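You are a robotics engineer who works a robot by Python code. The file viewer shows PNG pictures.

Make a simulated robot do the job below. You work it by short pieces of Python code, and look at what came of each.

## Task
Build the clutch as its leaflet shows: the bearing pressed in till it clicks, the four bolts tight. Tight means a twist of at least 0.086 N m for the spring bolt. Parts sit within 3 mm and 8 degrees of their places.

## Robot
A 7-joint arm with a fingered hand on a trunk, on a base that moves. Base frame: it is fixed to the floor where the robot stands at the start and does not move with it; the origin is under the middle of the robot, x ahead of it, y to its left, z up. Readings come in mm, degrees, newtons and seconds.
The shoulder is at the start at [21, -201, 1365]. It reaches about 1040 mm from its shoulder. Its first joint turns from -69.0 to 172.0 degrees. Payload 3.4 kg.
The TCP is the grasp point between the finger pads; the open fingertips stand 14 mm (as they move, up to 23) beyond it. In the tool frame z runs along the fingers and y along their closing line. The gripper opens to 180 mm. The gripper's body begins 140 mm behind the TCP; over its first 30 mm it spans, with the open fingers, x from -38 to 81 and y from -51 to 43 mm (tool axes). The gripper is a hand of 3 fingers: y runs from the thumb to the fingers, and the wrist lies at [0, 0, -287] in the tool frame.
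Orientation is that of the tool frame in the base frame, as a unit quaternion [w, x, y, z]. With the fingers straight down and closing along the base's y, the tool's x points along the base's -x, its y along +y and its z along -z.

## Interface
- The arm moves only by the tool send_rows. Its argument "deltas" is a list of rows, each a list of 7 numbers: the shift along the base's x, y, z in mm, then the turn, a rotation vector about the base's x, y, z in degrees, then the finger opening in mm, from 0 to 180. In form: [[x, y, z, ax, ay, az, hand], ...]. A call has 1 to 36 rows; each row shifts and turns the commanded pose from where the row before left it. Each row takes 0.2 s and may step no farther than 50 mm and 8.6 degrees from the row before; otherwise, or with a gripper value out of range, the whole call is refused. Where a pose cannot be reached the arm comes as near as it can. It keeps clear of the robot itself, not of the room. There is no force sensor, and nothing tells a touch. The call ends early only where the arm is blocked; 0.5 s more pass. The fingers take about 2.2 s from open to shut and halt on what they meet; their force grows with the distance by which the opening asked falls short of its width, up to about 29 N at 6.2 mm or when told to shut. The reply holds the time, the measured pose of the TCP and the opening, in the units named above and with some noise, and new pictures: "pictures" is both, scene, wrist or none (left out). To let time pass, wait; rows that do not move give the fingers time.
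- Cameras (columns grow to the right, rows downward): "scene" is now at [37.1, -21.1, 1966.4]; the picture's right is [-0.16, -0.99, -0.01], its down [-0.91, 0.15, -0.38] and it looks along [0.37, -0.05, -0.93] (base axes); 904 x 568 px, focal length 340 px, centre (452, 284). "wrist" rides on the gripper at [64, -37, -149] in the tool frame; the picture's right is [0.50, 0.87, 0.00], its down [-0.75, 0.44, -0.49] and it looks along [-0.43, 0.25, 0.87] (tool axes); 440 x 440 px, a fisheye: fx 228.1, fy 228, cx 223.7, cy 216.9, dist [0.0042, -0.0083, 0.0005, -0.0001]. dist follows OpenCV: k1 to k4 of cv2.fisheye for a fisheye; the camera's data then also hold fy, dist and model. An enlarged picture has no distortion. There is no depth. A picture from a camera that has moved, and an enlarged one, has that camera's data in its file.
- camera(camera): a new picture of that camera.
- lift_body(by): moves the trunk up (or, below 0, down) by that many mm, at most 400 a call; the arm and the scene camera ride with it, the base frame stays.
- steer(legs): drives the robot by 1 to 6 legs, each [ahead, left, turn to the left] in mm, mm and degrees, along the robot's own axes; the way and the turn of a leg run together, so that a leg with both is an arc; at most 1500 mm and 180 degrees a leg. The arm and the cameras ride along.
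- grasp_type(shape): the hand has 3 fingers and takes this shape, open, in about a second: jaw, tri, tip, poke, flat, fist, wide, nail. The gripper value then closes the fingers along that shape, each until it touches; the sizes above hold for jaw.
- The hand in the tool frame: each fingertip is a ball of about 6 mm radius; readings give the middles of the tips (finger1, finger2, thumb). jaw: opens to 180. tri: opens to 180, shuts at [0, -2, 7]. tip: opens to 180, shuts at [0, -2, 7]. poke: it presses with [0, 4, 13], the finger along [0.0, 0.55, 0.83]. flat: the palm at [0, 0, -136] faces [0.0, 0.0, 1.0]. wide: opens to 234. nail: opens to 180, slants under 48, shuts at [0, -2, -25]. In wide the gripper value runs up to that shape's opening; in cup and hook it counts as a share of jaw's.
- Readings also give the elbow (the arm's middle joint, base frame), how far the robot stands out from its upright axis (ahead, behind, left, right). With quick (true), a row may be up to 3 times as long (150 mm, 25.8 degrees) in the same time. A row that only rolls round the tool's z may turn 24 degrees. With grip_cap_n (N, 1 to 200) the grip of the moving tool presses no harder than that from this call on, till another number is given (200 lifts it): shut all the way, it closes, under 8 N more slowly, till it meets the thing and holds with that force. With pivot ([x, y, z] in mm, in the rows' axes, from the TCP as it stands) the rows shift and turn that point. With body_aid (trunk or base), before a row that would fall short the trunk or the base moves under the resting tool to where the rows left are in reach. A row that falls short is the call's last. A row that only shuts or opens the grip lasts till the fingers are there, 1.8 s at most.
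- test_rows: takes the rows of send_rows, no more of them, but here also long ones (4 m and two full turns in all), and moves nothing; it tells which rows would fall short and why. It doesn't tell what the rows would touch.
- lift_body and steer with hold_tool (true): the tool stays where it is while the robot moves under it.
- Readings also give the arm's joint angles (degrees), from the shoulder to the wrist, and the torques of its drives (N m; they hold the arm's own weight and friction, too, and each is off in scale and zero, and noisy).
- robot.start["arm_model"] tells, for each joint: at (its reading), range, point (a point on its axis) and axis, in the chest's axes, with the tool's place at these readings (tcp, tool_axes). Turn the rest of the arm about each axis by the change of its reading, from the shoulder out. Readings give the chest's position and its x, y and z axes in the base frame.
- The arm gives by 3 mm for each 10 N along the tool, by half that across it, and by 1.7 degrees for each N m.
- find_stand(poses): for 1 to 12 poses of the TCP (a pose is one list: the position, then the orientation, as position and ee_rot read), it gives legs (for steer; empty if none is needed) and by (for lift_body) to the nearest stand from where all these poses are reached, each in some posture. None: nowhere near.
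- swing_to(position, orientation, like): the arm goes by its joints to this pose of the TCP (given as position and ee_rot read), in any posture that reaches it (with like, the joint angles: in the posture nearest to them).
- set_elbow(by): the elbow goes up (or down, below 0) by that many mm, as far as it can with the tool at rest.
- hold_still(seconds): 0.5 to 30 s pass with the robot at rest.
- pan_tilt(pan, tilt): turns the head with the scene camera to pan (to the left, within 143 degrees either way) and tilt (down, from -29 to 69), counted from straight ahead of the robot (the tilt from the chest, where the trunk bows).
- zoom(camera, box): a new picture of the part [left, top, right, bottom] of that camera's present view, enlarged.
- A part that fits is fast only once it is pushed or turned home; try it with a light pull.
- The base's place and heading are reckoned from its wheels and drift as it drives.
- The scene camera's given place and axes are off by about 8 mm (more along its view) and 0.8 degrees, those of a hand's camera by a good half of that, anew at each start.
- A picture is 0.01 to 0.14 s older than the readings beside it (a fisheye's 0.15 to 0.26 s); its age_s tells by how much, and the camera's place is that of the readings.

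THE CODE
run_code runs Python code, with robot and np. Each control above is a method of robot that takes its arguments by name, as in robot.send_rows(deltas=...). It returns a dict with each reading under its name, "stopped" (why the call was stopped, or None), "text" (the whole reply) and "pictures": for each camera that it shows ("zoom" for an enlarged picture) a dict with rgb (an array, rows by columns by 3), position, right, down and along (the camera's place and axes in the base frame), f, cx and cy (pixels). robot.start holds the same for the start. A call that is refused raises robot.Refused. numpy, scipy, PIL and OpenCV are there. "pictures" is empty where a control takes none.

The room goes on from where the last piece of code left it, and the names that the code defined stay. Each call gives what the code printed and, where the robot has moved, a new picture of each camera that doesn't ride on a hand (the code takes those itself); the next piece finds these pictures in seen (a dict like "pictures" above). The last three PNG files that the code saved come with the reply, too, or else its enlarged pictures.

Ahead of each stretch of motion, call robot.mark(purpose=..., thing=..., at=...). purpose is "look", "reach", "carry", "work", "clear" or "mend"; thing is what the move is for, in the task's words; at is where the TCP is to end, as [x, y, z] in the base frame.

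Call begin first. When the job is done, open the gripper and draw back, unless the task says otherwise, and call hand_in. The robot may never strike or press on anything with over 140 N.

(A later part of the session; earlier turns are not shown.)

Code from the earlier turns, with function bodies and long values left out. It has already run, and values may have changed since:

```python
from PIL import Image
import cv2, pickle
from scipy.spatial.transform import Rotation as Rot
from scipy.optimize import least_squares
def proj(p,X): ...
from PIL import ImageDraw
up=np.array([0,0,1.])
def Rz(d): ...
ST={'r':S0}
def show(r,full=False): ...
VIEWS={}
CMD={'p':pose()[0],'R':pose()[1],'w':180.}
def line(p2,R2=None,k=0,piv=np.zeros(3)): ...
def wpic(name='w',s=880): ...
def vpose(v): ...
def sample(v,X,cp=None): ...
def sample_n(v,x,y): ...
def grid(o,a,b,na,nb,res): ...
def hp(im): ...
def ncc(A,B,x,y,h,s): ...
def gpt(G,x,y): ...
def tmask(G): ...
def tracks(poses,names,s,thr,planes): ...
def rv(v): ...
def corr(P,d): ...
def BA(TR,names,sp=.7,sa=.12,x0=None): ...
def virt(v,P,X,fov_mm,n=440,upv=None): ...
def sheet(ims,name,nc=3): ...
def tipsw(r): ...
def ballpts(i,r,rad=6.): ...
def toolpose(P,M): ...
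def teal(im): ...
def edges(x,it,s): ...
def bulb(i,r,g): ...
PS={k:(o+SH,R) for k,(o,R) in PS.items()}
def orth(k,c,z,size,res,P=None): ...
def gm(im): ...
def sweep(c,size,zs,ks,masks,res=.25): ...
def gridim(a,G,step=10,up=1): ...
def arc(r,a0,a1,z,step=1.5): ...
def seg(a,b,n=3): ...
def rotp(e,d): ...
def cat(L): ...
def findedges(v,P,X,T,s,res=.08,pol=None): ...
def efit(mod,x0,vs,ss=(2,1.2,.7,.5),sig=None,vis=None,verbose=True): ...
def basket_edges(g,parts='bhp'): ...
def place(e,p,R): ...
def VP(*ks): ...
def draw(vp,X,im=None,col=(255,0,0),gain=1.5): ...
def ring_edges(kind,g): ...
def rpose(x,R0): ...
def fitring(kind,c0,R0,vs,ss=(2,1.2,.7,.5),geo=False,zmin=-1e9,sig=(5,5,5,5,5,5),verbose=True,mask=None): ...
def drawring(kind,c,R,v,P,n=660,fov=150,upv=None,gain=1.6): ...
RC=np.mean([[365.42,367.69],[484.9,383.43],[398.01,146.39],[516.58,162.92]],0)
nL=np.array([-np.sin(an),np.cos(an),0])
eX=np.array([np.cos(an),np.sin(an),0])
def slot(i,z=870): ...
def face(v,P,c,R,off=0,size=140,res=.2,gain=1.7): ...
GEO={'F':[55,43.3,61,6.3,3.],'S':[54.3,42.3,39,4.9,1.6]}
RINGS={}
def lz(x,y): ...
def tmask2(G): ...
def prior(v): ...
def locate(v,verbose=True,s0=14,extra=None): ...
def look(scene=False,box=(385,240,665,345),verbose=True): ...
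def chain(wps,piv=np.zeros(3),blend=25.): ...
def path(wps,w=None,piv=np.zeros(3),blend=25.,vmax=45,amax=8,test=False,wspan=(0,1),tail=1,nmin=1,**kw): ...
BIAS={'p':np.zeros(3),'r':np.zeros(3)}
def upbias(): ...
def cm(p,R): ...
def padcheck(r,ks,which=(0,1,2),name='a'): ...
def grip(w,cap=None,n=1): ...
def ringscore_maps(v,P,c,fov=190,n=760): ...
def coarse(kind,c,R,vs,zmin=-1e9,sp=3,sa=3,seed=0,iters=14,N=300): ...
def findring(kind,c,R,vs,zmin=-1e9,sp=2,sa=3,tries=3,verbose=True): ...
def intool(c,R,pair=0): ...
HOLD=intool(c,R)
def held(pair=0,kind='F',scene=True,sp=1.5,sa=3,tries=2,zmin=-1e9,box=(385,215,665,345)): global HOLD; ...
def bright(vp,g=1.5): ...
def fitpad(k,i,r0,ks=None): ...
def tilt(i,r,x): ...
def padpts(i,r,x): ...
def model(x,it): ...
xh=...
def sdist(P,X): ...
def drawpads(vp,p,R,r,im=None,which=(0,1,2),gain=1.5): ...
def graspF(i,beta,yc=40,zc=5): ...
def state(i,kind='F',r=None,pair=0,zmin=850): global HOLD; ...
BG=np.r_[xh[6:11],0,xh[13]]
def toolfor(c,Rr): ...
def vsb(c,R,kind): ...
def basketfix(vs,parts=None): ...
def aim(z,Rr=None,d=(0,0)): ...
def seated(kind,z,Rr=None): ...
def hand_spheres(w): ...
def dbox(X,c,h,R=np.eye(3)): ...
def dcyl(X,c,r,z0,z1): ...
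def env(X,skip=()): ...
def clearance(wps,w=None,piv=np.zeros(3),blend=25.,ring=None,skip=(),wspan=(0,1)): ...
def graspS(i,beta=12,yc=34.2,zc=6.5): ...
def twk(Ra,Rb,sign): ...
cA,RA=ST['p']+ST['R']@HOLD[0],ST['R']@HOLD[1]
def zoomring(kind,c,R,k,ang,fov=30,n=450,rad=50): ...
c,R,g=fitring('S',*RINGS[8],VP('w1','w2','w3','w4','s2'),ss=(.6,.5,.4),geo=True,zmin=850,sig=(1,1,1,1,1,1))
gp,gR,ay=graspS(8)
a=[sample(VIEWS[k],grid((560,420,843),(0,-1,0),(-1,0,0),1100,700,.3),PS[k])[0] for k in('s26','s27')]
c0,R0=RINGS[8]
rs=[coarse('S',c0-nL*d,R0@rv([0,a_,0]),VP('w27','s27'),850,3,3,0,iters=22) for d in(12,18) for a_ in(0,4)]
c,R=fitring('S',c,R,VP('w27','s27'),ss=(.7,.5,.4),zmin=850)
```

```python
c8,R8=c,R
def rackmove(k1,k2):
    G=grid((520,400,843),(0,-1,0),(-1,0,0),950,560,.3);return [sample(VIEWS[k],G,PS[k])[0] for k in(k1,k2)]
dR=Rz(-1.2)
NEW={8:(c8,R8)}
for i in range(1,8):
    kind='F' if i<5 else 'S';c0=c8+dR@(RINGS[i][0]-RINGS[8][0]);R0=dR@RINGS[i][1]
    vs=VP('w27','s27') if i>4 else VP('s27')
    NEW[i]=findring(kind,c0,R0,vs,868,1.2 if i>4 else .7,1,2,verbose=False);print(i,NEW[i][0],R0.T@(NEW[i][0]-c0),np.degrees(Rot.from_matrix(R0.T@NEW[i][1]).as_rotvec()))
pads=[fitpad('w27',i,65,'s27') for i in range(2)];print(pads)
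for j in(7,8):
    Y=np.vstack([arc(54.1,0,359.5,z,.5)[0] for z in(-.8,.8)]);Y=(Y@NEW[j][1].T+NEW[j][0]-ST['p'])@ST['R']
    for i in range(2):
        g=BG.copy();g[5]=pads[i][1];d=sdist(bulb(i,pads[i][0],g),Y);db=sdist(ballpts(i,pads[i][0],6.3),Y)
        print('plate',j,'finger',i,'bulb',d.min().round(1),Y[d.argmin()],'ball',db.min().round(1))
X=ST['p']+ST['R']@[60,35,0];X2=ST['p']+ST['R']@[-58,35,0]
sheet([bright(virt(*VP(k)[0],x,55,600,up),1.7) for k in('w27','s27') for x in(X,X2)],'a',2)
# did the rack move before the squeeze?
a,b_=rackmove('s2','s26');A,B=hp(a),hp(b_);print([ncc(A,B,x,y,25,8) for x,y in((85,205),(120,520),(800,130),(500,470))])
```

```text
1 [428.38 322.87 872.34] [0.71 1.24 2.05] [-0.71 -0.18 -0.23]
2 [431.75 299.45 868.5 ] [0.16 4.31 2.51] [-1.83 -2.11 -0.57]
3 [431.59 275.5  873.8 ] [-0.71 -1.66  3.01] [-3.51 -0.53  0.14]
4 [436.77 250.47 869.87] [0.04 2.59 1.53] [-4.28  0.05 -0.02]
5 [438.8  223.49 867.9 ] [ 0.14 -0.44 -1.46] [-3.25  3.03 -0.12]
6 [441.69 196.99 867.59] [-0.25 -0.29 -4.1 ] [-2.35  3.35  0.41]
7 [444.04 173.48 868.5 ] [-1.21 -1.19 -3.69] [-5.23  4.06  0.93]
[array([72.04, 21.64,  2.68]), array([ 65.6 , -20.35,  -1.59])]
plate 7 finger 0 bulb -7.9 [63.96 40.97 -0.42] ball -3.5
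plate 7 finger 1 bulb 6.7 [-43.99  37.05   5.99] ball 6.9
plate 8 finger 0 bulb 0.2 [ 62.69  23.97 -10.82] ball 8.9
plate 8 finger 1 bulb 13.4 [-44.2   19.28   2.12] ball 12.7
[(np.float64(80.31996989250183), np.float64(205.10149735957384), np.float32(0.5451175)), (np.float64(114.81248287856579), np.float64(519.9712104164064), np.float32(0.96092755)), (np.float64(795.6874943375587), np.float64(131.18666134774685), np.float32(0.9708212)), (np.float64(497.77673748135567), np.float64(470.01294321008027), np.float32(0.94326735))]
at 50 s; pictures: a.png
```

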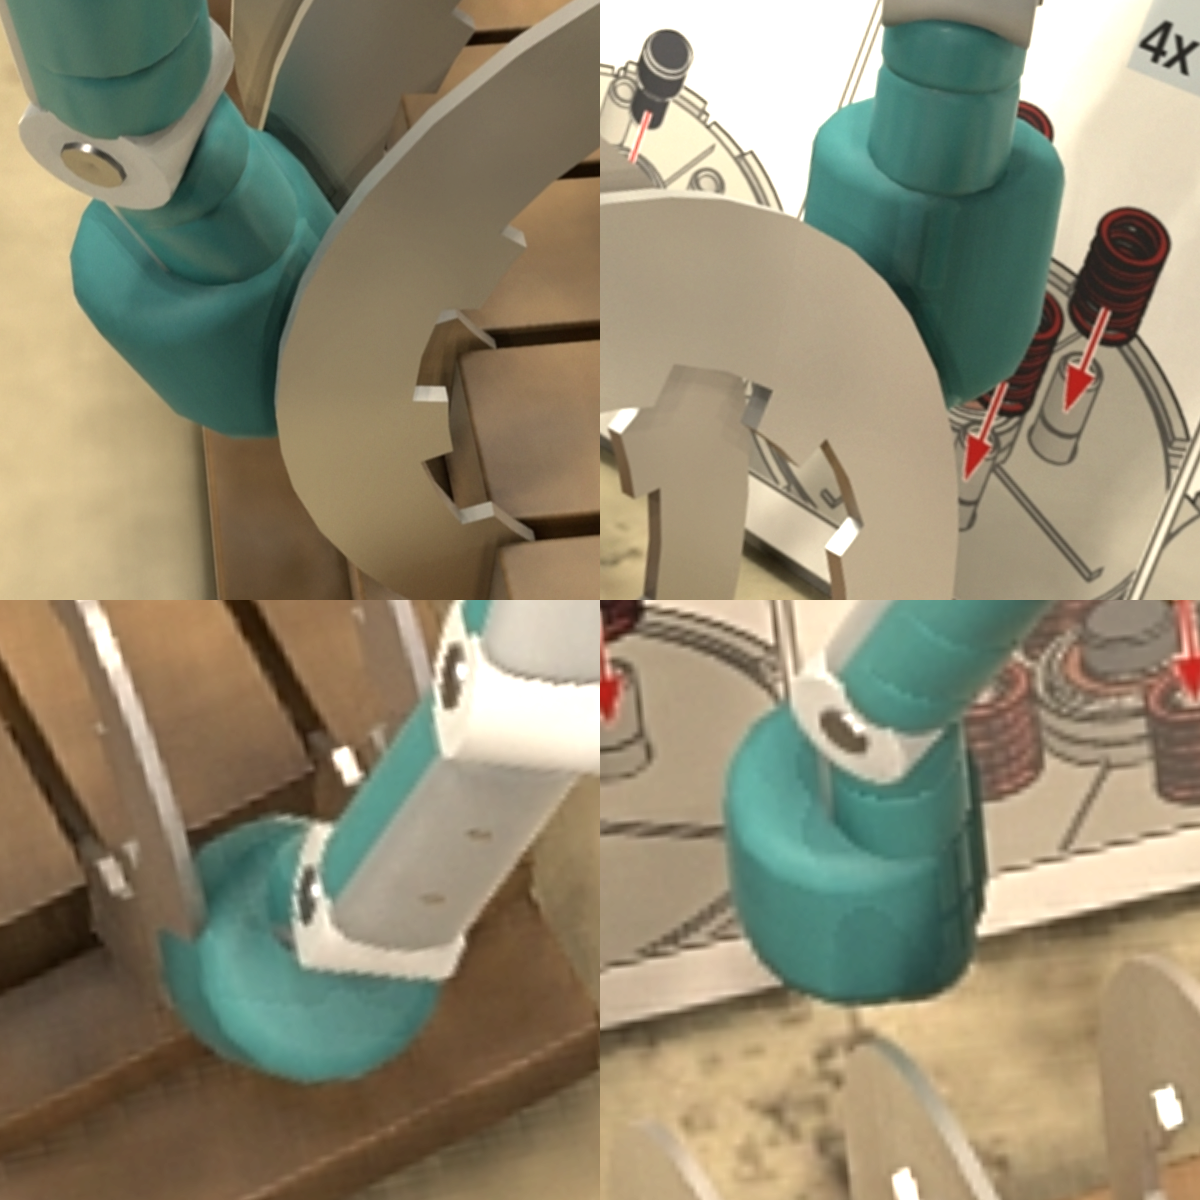

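```python
def bestring(kind,c0,R0,vs,zmin,offs,sp=1.2,sa=1):
    rs=[coarse(kind,c0+R0@o,R0,vs,zmin,sp,sa,j,iters=20) for j,o in enumerate(offs)]
    rs=[(*fitring(kind,c,R,vs,ss=(.6,.4),zmin=zmin,sig=(1,1,1,1,1,1),verbose=False),s) for c,R,s in rs]
    for c,R,s in rs: print('   ',R0.T@(c-c0),np.degrees(Rot.from_matrix(R0.T@R).as_rotvec()),round(float(s),2))
    return max(rs,key=lambda r:r[2])[:2]
# rack pose from its texture
a,b_=rackmove('s26','s27');A,B=hp(a),hp(b_);G=grid((520,400,843),(0,-1,0),(-1,0,0),950,560,.3);PA=[];PB=[]
Ms=cv2.warpAffine(B,np.float32([[1,0,-50],[0,1,-15]]),B.shape[::-1])
for x in range(110,860,25):
    for y in range(130,540,25):
        X=gpt(G,x,y)-np.r_[RC,843]
        if abs(X@nL)<112 and abs(X@eX)<62:
            q=ncc(A,Ms,x,y,16,16)
            if q and q[2]>.85: PA.append(gpt(G,x,y));PB.append(gpt(G,q[0]+50,q[1]+15))
PA=np.array(PA);PB=np.array(PB);C0=np.r_[RC,843]
s=least_squares(lambda x:((PA-C0)@Rz(x[2]).T+C0+[x[0],x[1],0]-PB)[:,:2].ravel(),[-5,-15,-1],loss='cauchy',f_scale=.3);print(len(PA),s.x,np.median(abs(s.fun)))
mv=lambda c:Rz(s.x[2])@(c-C0)+C0+[s.x[0],s.x[1],0]
OLD=dict(RINGS)
for i in(8,7,6):
    c0=mv(RINGS[i][0]+(nL*1.4 if i<8 else 0));R0=Rz(s.x[2])@RINGS[i][1];print(i,c0)
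    NEW[i]=bestring('S',c0,R0,VP('w27','s27'),868,[(0,0,0),(0,0,1.5),(0,0,-1.5)])
ims=[]
for k in('w27','s27'):
  for i in(0,1):
    X=ST['p']+ST['R']@[60*(1-2*i),35,0];vp=virt(*VP(k)[0],X,60,600,up);im=drawpads(vp,ST['p'],ST['R'],[66.5,64.4,64],which=[i],gain=1.7);d=ImageDraw.Draw(im)
    for j in(7,8): d.line([tuple(q) for q in proj(vp,arc(54.1,0,360,0,2)[0]@NEW[j][1].T+NEW[j][0])],fill=(255,0,0))
    ims.append(im)
sheet(ims,'a',2)
for j in(7,8):
    Y=np.vstack([arc(r_,0,359.5,z,.5)[0] for z in(-.8,.8) for r_ in(54.1,52,50,48)]);Y=(Y@NEW[j][1].T+NEW[j][0]-ST['p'])@ST['R']
    P=padpts(0,66.5,xh);d=sdist(P[:480],Y);print('plate',j,'bulb',d.min().round(1),Y[d.argmin()],'ball',sdist(P[480:],Y).min().round(1))
```

```text
294 [ -5.39 -15.06  -1.19] 0.23778507292607287
8 [447.18 155.6  867.2 ]
    [-0.46  0.05 -1.01] [ 1.32 -0.62  0.22] 0.51
    [-0.46  0.04 -1.02] [ 1.32 -0.62  0.22] 0.51
    [-0.46  0.05 -1.01] [ 1.32 -0.61  0.22] 0.51
7 [444.39 179.65 866.83]
    [-0.07 -0.52 -0.18] [-0.12  0.22  0.19] 0.55
    [-0.07 -0.52 -0.17] [-0.1   0.22  0.17] 0.55
    [-1.53 -1.13 -6.06] [-5.25  4.22  0.85] 0.5
6 [441.45 203.49 867.1 ]
    [-0.1  -0.15 -1.07] [ 1.71 -0.56 -2.33] 0.48
    [-0.11 -0.16 -1.06] [ 1.72 -0.58 -2.35] 0.48
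    [-0.69 -0.27 -6.65] [-2.54  3.54  0.33] 0.47
plate 7 bulb -3.7 [62.91 43.98  8.15] ball 4.4
plate 8 bulb 3.9 [63.94 21.48  2.09] ball 6.3
at 50 s; pictures: a.png
```

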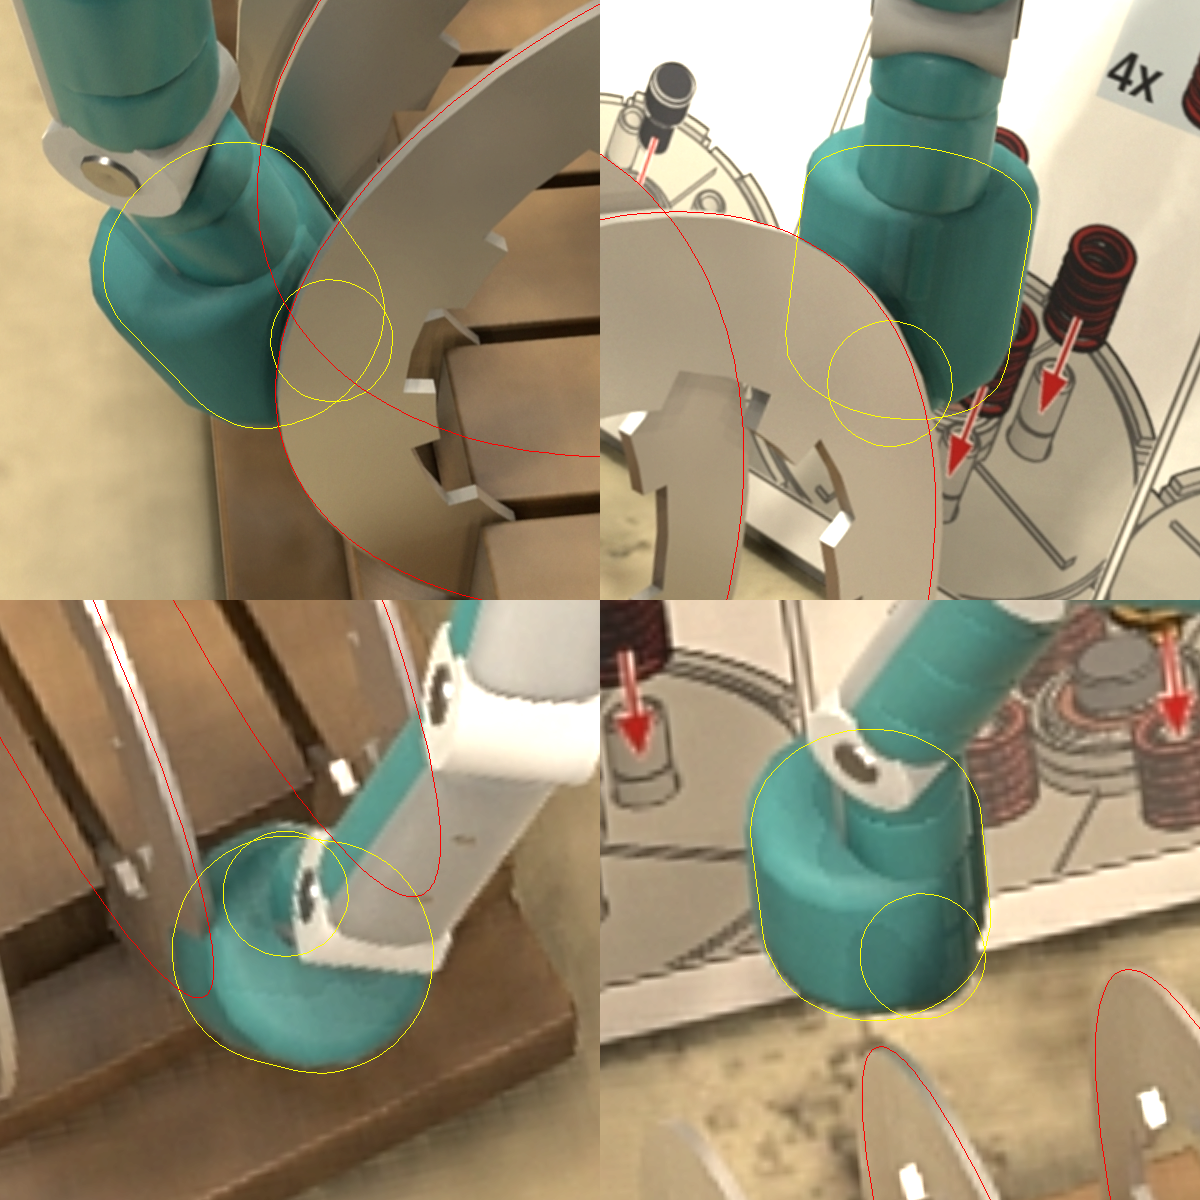

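```python
RACK={'c':mv(C0+nL*1.4),'a':8.27+s.x[2]}
for i in range(1,7): RINGS[i]=(mv(OLD[i][0]+nL*1.4),Rz(s.x[2])@OLD[i][1])
RINGS[7]=NEW[7];RINGS[8]=NEW[8];RC0=RC.copy();RC=RACK['c'][:2]
upbias();BIAS['p']=np.array([-4.5,2.8,1.5])
gp,gR,ay=graspS(8,12,35.3,6.5)
robot.mark(purpose='mend',thing='steel plate',at=list(gp))
pg,Rg=cm(gp,gR)
path([(CMD['p']+CMD['R']@[11,-2,0],None),(pg,Rg)],w=138,vmax=6,blend=4,wspan=(0,.45),grip_cap_n=5)
state(8,'S');print([fitpad(ST['k'],i,75,ST['ks']) for i in range(2)])
```

```text
t 51.4 pos [451.8, 118.6, 862.8] q [0.06, -0.06, 0.989, 0.121] w 137.9 stopped None
  joints [93.1, 65.4, -101.2, 115.8, -90.8, 65.1, 132.8] tq [15.82, 0.49, 10.1, 1.22, 0.98, -0.37, -0.09] tips [[65.3, 37.8, 7.1], [-64.0, 38.6, 7.3], [0.2, -75.0, 6.9]]
  err [-3.88  2.44 -1.05] [-0.01 -0.29 -0.04]
locate wrist [27, 54] med 0.05 d [ 2.64  1.17  0.07  0.29  0.31 -0.59]
w28 tool [450.27 121.34 863.73] minus cmd [-5.41  5.18 -0.12] [-0.35 -0.24  0.66]
locate scene [110, 33] med 0.03 d [ 0.23 -0.21  0.12 -0.02 -0.04 -0.02]
moved [0.03 0.16 0.  ] [ 0.13 -0.   -0.21]
ring in grasp frame [-0.95 33.26  4.36] x axis [-0.86 -0.1   0.49] normal [-0.01  0.98  0.2 ] beta 11.5
r [75.45 74.74 75.  ] gaps [7.2, 5.0, 99.2] ball [6.5, 4.3, 99.1]
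[array([ 75.29, -12.49,  -0.32]), array([77.55, -5.82,  1.59])]
at 51 s; pictures: scene, a.png
```

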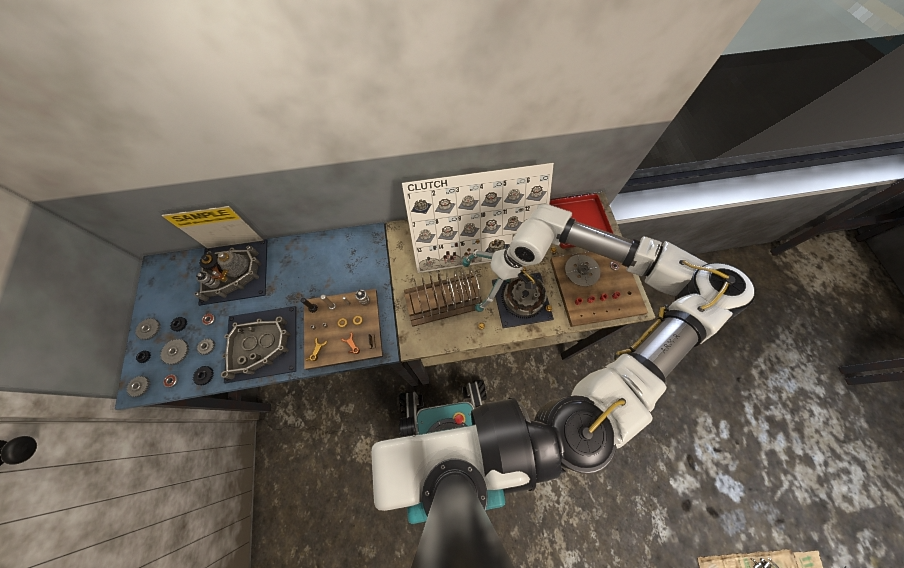

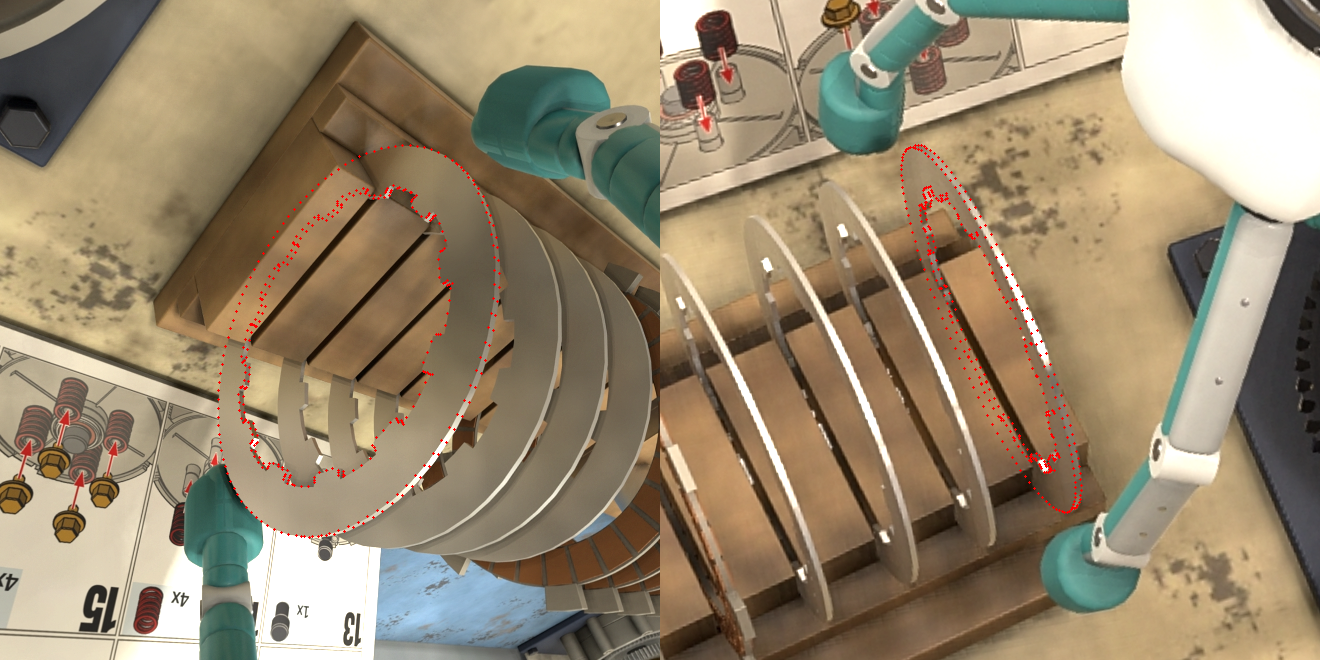

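```python
upbias()
path([cm(gp,gR)],w=131,vmax=6)
state(8,'S')
grip(128);state(8,'S')
```

```text
t 52.1 pos [452.7, 116.8, 865.4] q [0.055, -0.059, 0.989, 0.122] w 130.5 stopped None
  joints [93.1, 65.7, -101.1, 115.2, -89.8, 65.5, 131.7] tq [16.47, 0.48, 9.81, 1.06, 1.02, -0.22, -0.08] tips [[62.1, 34.9, 6.8], [-62.5, 35.9, 6.9], [0.2, -71.7, 7.4]]
  err [-3.9   3.02 -0.08] [-0.3  -0.07  0.13]
locate wrist [27, 57] med 0.05 d [ 0.11  0.46  0.62  0.11  0.3  -0.31]
w29 tool [451.68 116.74 865.05] minus cmd [-4.91  2.96 -0.43] [-0.28 -0.09  0.55]
locate scene [114, 34] med 0.03 d [ 0.22 -0.24  0.12 -0.02 -0.03 -0.02]
moved [1.3  1.39 1.18] [-1.43  0.66  0.19]
ring in grasp frame [-0.14 38.34  8.82] x axis [-0.87 -0.11  0.49] normal [0.01 0.97 0.24] beta 13.6
r [71.23 72.08 71.7 ] gaps [2.0, 2.4, 102.2] ball [1.8, 2.2, 101.1]
t 52.5 pos [452.7, 116.7, 865.5] q [0.055, -0.059, 0.989, 0.122] w 126.4 stopped None
  joints [93.1, 65.7, -101.1, 115.2, -89.8, 65.5, 131.7] tq [16.36, 0.2, 9.78, 1.38, 0.89, -0.28, -0.05] tips [[58.0, 33.5, 8.1], [-58.4, 34.0, 8.0], [-0.1, -68.0, 7.7]]
  err [-3.9   2.92  0.02] [-0.3  -0.07  0.13]
locate wrist [27, 57] med 0.05 d [-0.01  0.67  0.23  0.13  0.32 -0.31]
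w30 tool [451.75 116.56 865.44] minus cmd [-4.85  2.78 -0.04] [-0.27 -0.07  0.57]
locate scene [113, 35] med 0.03 d [ 0.22 -0.19  0.15 -0.02 -0.03 -0.02]
moved [ 0.7  -0.09  1.27] [-1.58  0.54  0.52]
ring in grasp frame [-0.28 38.84  7.71] x axis [-0.86 -0.11  0.49] normal [0.01 0.97 0.24] beta 13.7
r [66.98 67.58 68.  ] gaps [-1.6, -1.4, 99.2] ball [-0.3, 0.1, 97.7]
at 53 s; pictures: scene, a.png
```

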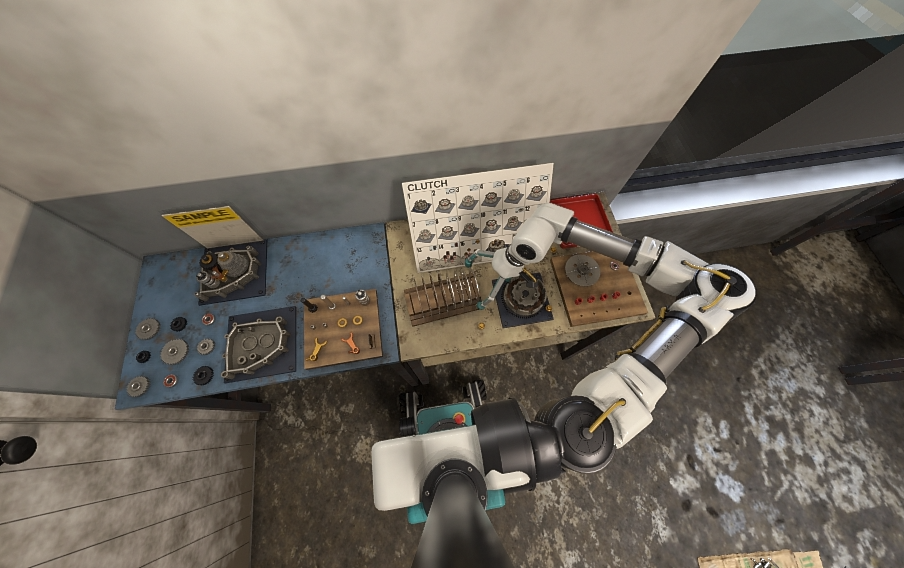

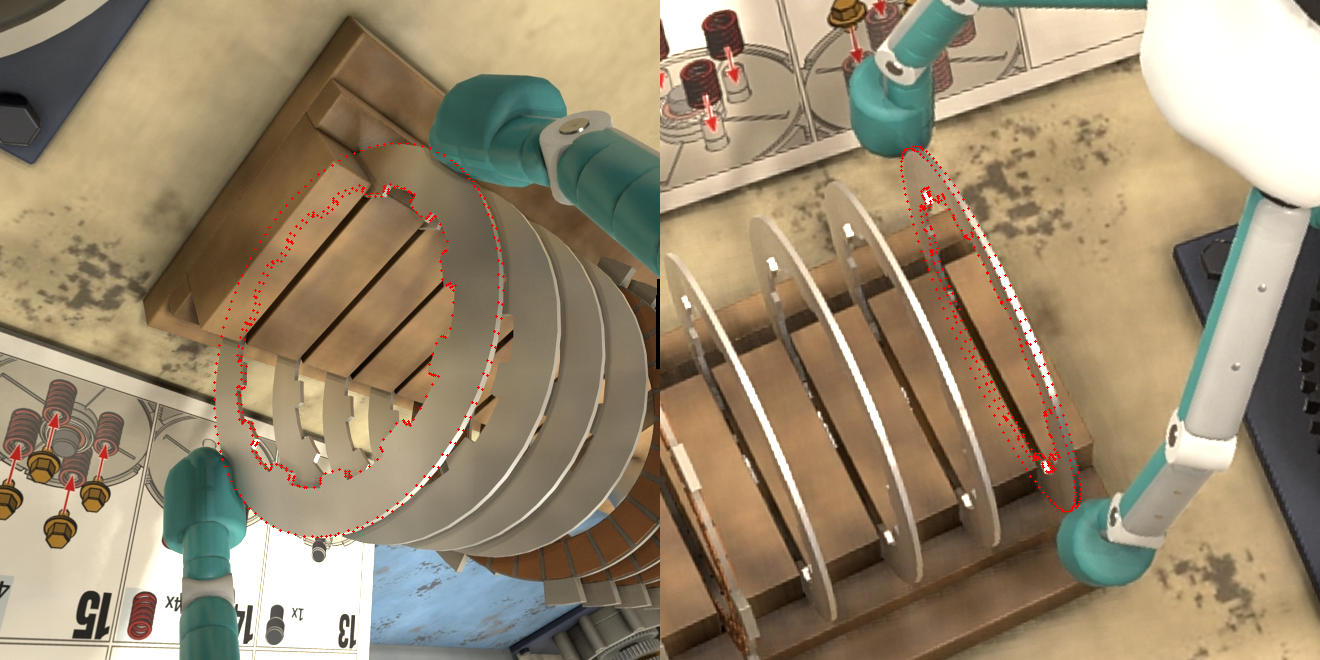

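```python
print('30',[fitpad('w30',i,68,'s30' if i<2 else None) for i in range(3)]);print('29',[fitpad('w29',i,71,'s29' if i<2 else None) for i in range(3)])
r=robot.hold_still(seconds=1.0);show(r)
state(8,'S');print([fitpad(ST['k'],i,69,ST['ks'] if i<2 else None) for i in range(3)])
```

```text
30 [array([ 67.39, -18.53,  -0.16]), array([ 67.83, -15.85,   0.77]), array([68.  , -6.54,  0.43])]
29 [array([ 67.7 , -17.62,   0.47]), array([ 67.83, -18.58,   0.75]), array([68.99, -5.8 ,  0.26])]
t 53.7 pos [452.7, 116.8, 865.4] q [0.055, -0.059, 0.989, 0.122] w 128.0 stopped None
  joints [93.1, 65.7, -101.1, 115.2, -89.8, 65.5, 131.7] tq [16.08, -0.06, 9.88, 1.22, 0.92, -0.27, -0.05] tips [[61.3, 34.9, 6.6], [-60.9, 35.2, 6.5], [-0.3, -70.6, 7.0]]
locate wrist [27, 59] med 0.05 d [ 0.06  0.68  0.27  0.13  0.32 -0.31]
w31 tool [451.71 116.62 865.41] minus cmd [-4.88  2.85 -0.07] [-0.28 -0.07  0.58]
locate scene [112, 35] med 0.03 d [ 0.13 -0.18  0.14 -0.02 -0.03 -0.02]
moved [0.01 0.14 0.3 ] [-0.4   0.23 -0.18]
ring in grasp frame [ 0.4  37.86  7.33] x axis [-0.87 -0.11  0.48] normal [0.   0.98 0.22] beta 12.5
r [70.54 70.34 70.6 ] gaps [0.7, 1.2, 101.0] ball [0.7, 1.3, 99.8]
[array([ 70.24, -17.42,  -0.17]), array([71.13, -0.33,  0.55]), array([70.08, -4.96, -0.15])]
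at 54 s; pictures: scene, a.png
```

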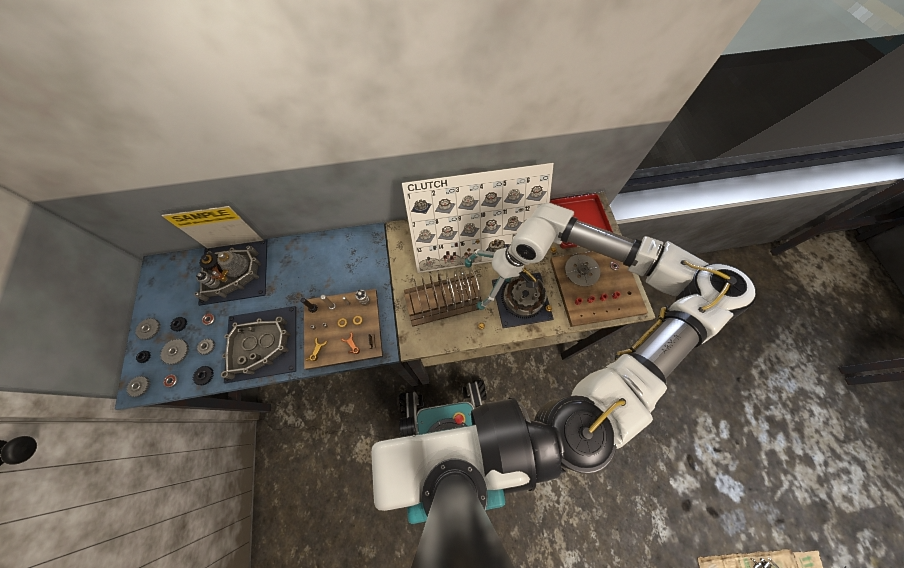

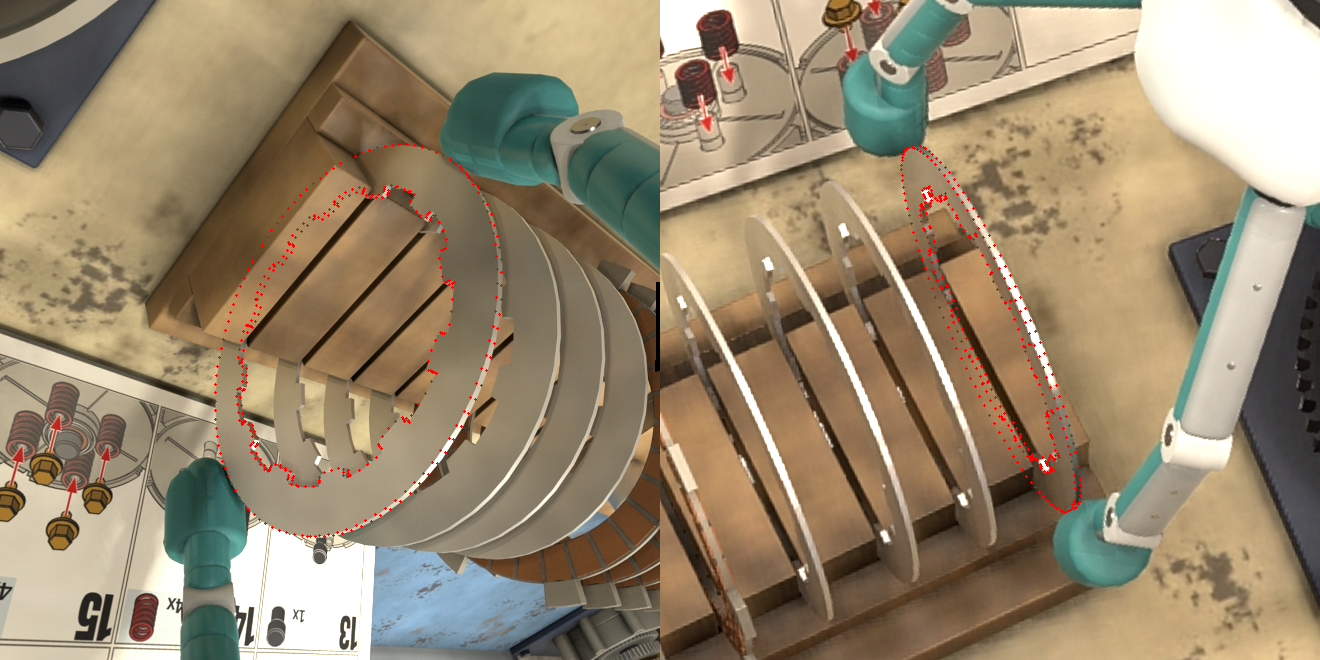

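```python
RINGS[8]=(ST['p']+ST['R']@HOLD[0],ST['R']@HOLD[1])
gp,gR,ay=graspS(8,12.3,34.9,7)
upbias();print(gp-ST['p'])
path([(gp-BIAS['p'],None)],vmax=6,tail=2)
state(8,'S')
```

```text
[-0.72  2.88  0.49]
t 54.4 pos [453.0, 119.1, 865.2] q [0.055, -0.059, 0.989, 0.122] w 128.0 stopped None
  joints [93.2, 65.3, -101.0, 115.3, -89.9, 65.6, 132.3] tq [16.59, -0.4, 9.92, 1.77, 0.9, -0.27, 0.01] tips [[61.3, 34.9, 6.6], [-60.9, 35.2, 6.5], [-0.3, -70.6, 7.0]]
  err [-2.87  2.44 -0.77] [-0.3  -0.07  0.13]
locate wrist [27, 55] med 0.04 d [-0.03  0.73  0.84  0.12  0.27 -0.22]
w32 tool [451.64 119.19 866.02] minus cmd [-4.23  2.52  0.05] [-0.28 -0.07  0.59]
locate scene [114, 33] med 0.03 d [ 0.11 -0.15  0.13 -0.02 -0.03 -0.02]
moved [-0.03 -0.09  1.12] [-1.01  0.65 -0.02]
ring in grasp frame [ 0.67 36.36  7.43] x axis [-0.87 -0.12  0.48] normal [0.   0.97 0.24] beta 13.7
r [70.54 70.34 70.6 ] gaps [0.6, 1.5, 98.9] ball [0.2, 1.4, 97.6]
at 54 s; pictures: scene, a.png
```

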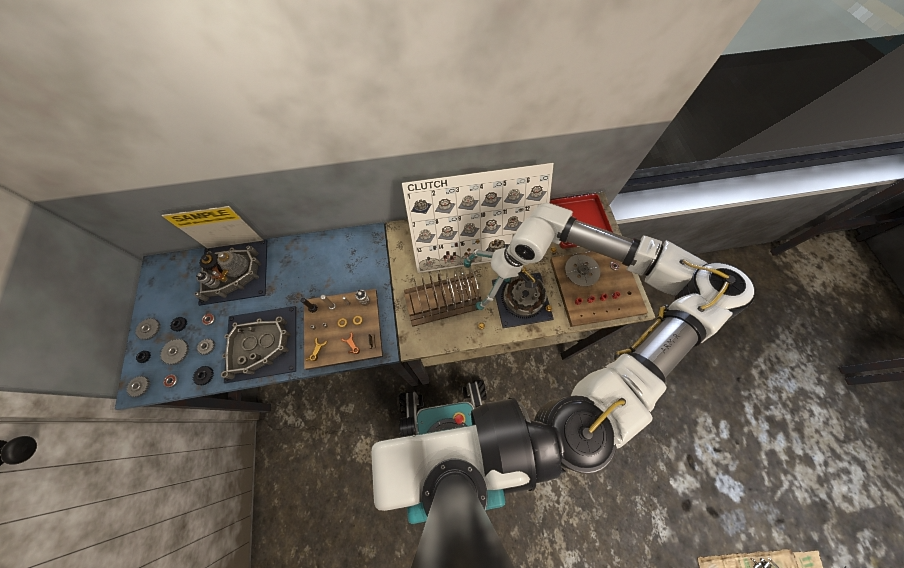

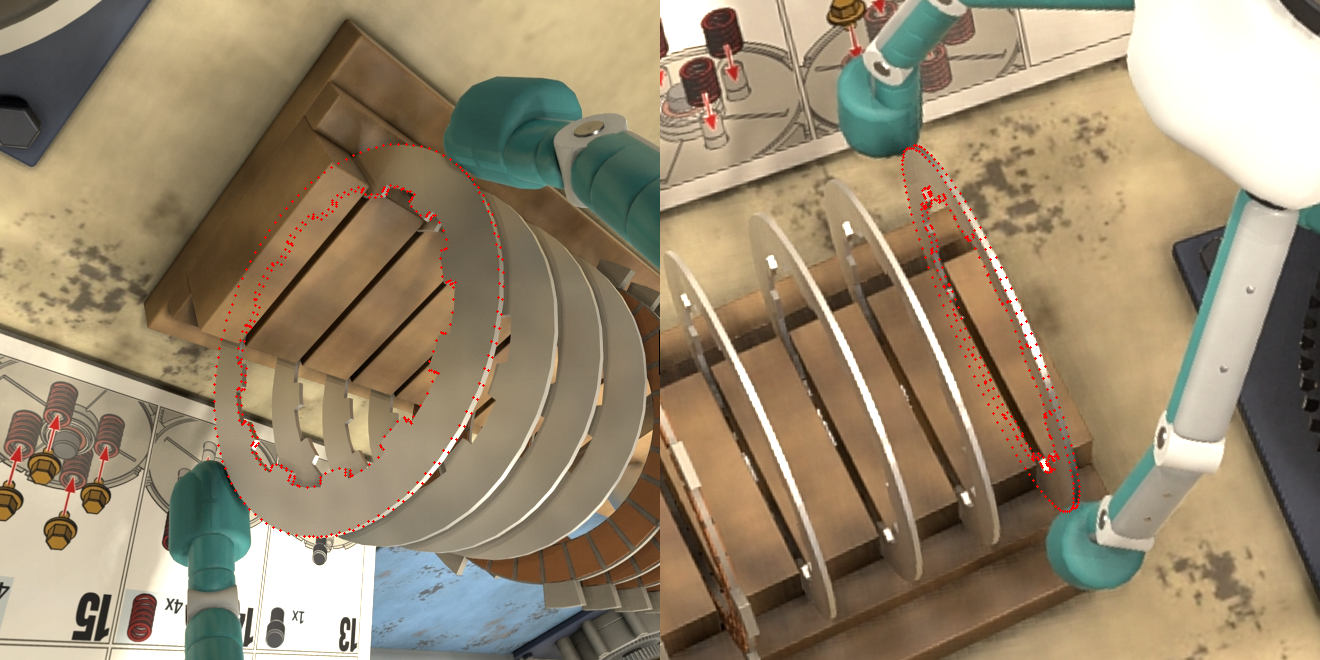

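```python
RINGS[8]=(ST['p']+ST['R']@HOLD[0],ST['R']@HOLD[1])
path([(CMD['p']+ST['R']@[.5,1.4,0],None)],vmax=6,tail=1)
state(8,'S')
if abs(HOLD[0][1]-35)<.8:
    grip(124,6,1);r=robot.hold_still(seconds=.8);show(r)
    state(8,'S')
```

```text
t 55.0 pos [452.3, 120.6, 866.4] q [0.055, -0.059, 0.989, 0.122] w 128.0 stopped None
  joints [93.2, 65.2, -101.0, 115.5, -90.0, 65.6, 132.6] tq [15.9, -0.18, 9.73, 1.87, 0.85, -0.31, 0.0] tips [[61.3, 34.9, 6.6], [-60.9, 35.2, 6.5], [-0.3, -70.6, 7.0]]
  err [-2.89  2.65  0.17] [-0.3  -0.07  0.13]
locate wrist [26, 54] med 0.04 d [-0.71  0.49  0.18  0.03  0.28 -0.17]
w33 tool [451.33 119.93 866.26] minus cmd [-3.86  1.97  0.03] [-0.27 -0.08  0.57]
locate scene [114, 33] med 0.03 d [ 0.18 -0.05  0.12 -0.01 -0.03 -0.02]
moved [0.48 0.4  0.2 ] [-0.41  0.01  0.24]
ring in grasp frame [ 0.26 35.6   8.13] x axis [-0.87 -0.12  0.48] normal [0.   0.97 0.24] beta 14.1
r [70.54 70.34 70.6 ] gaps [1.0, 1.4, 98.3] ball [0.5, 0.9, 97.0]
t 55.9 pos [452.2, 120.8, 866.3] q [0.055, -0.059, 0.989, 0.122] w 125.5 stopped None
  joints [93.1, 65.2, -101.0, 115.5, -90.0, 65.6, 132.6] tq [16.57, 0.16, 9.69, 1.43, 0.91, -0.28, -0.06] tips [[60.5, 34.2, 7.4], [-59.4, 34.1, 6.8], [-0.2, -68.5, 7.5]]
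  err [-2.99  2.85  0.07] [-0.3  -0.07  0.13]
t 56.7 pos [452.2, 120.7, 866.3] q [0.055, -0.059, 0.989, 0.122] w 125.0 stopped None
  joints [93.1, 65.2, -101.0, 115.5, -90.0, 65.6, 132.6] tq [16.4, 0.14, 10.04, 1.26, 0.89, -0.31, -0.06] tips [[58.4, 33.1, 6.8], [-59.4, 34.1, 6.8], [-0.2, -68.5, 7.5]]
locate wrist [27, 55] med 0.04 d [ 0.32  0.48  0.52  0.03  0.29 -0.18]
w34 tool [450.73 121.   866.03] minus cmd [-4.46  3.05 -0.2 ] [-0.28 -0.07  0.58]
locate scene [115, 34] med 0.03 d [ 0.19 -0.24  0.15 -0.02 -0.03 -0.02]
moved [ 0.12  0.08 -0.07] [ 0.26 -0.38 -0.04]
ring in grasp frame [-0.09 34.38  7.19] x axis [-0.87 -0.11  0.48] normal [0.   0.97 0.23] beta 13.3
r [67.13 68.49 68.5 ] gaps [-1.4, -0.6, 95.7] ball [-2.0, -0.9, 94.1]
at 57 s; pictures: scene, a.png
```

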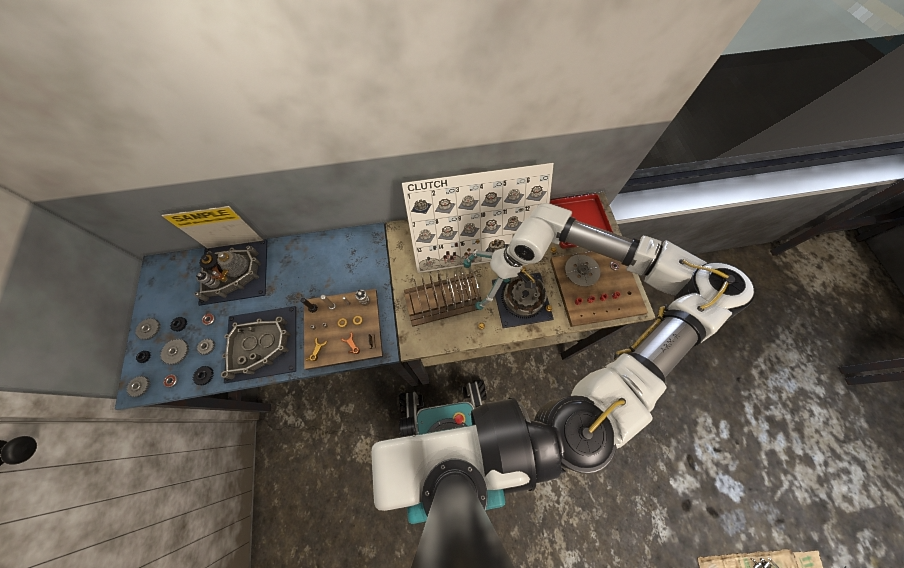

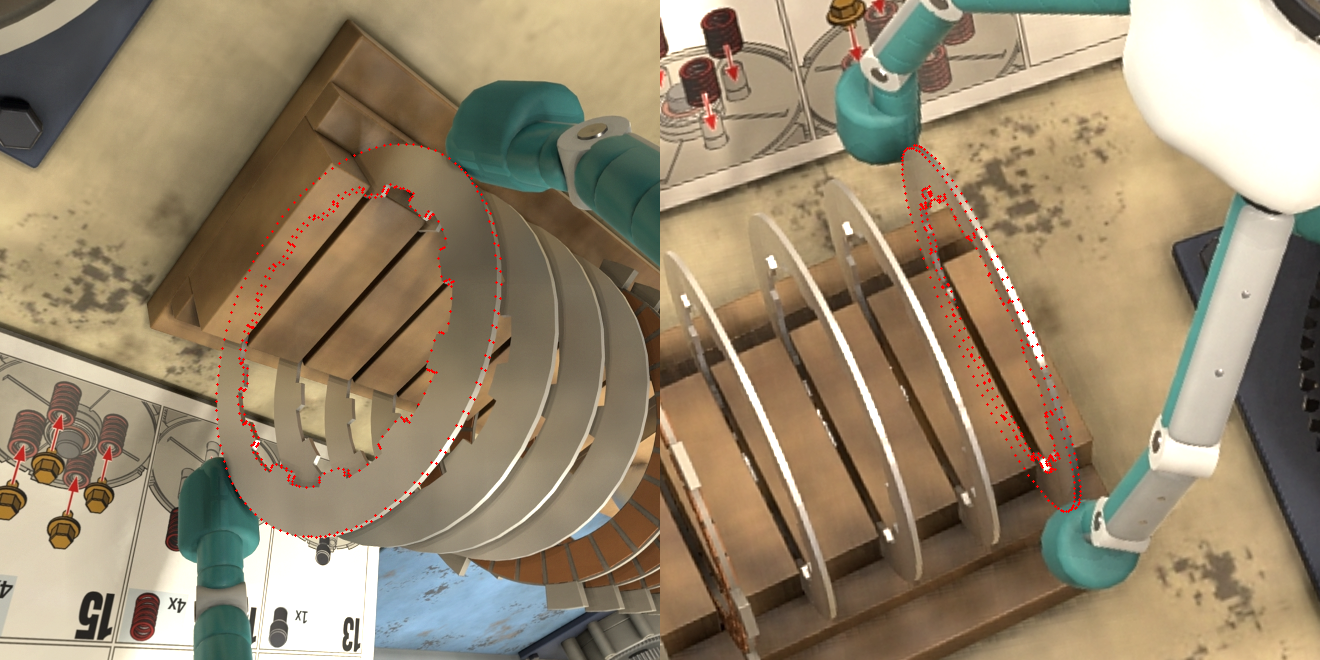

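```python
robot.mark(purpose='carry',thing='steel plate',at=[400,7,910])
path([(CMD['p']+[0,0,15],None)],vmax=8,tail=2)
c,R=held(kind='S',zmin=850);print(c-RINGS[8][0])
```

```text
t 58.2 pos [452.0, 119.3, 881.5] q [0.055, -0.059, 0.989, 0.122] w 124.5 stopped None
  joints [93.5, 65.2, -100.1, 115.5, -89.1, 66.7, 132.5] tq [15.95, -0.41, 9.77, 1.25, 0.87, -0.26, -0.07] tips [[58.4, 33.1, 6.8], [-59.6, 34.0, 7.1], [-0.2, -68.5, 7.5]]
  err [-3.19  1.35  0.27] [-0.3  -0.07  0.13]
locate wrist [29, 68] med 0.04 d [ 0.97  0.25 -1.43  0.05  0.23 -0.33]
w35 tool [450.88 121.39 881.98] minus cmd [-4.31  3.44  0.74] [-0.25 -0.11  0.56]
locate scene [119, 85] med 0.03 d [ 0.25  0.13 -0.05 -0.   -0.03 -0.02]
scores [0.3, 0.3]
fit [441.21 158.04 882.25  -0.04  -0.01  -0.76] [(100, 0.19), (211, 0.12)] of 528
ring in grasp frame [ 5.45 36.66  7.97] x axis [-0.86 -0.12  0.5 ] normal [-0.    0.97  0.24] beta 13.7
[-5.45  2.1  14.93]
at 58 s; pictures: scene, a.png
```

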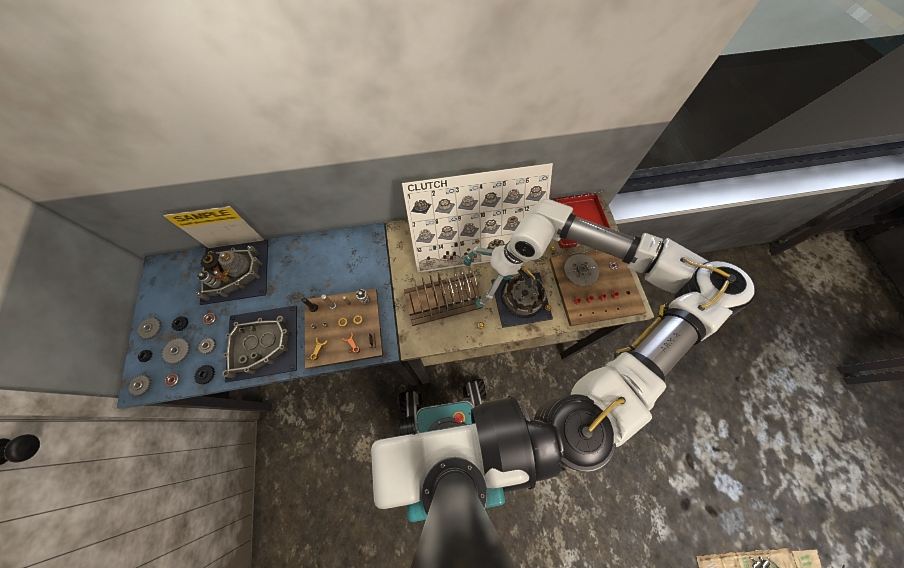

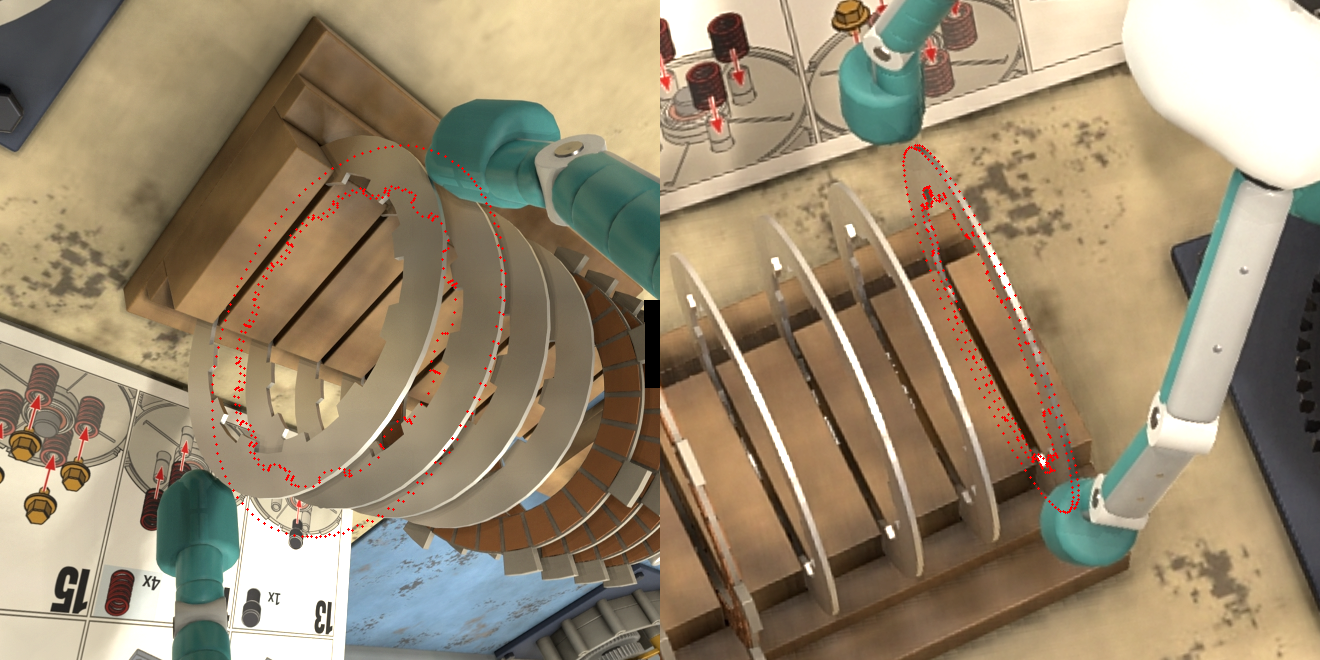

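```python
c,R=findring('S',*RINGS[8],VP('w35','s35'),850,1,1,2,verbose=False);print(RINGS[8][1].T@(c-RINGS[8][0]));RINGS[8]=(c,R)
robot.mark(purpose='mend',thing='steel plate',at=list(gp))
G=ST['R'];gp=c-G@[0,34.7,7];upbias()
path([(gp-BIAS['p'],None)],w=132,vmax=8,wspan=(0,.3),tail=3)
state(8,'S')
```

```text
[ 1.2  -0.48  0.01]
t 59.7 pos [453.4, 118.5, 865.9] q [0.055, -0.059, 0.989, 0.122] w 132.8 stopped None
  joints [91.9, 65.0, -100.5, 114.8, -90.4, 65.3, 132.2] tq [15.99, 0.89, 9.84, 1.51, 0.87, -0.29, -0.01] tips [[62.3, 36.0, 7.5], [-61.2, 35.2, 6.4], [-0.9, -73.3, 7.8]]
  err [-2.96  0.97  0.76] [-0.3  -0.07  0.13]
locate wrist [26, 54] med 0.04 d [ 0.39  0.52  0.83  0.04  0.28 -0.29]
w36 tool [452.13 120.14 866.15] minus cmd [-4.23  2.61  1.01] [-0.27 -0.06  0.59]
locate scene [118, 33] med 0.03 d [ 0.26 -0.19 -0.04 -0.02 -0.03 -0.02]
moved [ 0.09  0.08 -1.38] [ 1.28 -0.63  0.04]
ring in grasp frame [-0.04 34.08  7.24] x axis [-0.87 -0.1   0.48] normal [-0.    0.98  0.21] beta 12.1
r [71.95 70.6  73.31] gaps [2.9, 1.4, 99.9] ball [2.1, 0.9, 99.1]
at 60 s; pictures: scene, a.png
```

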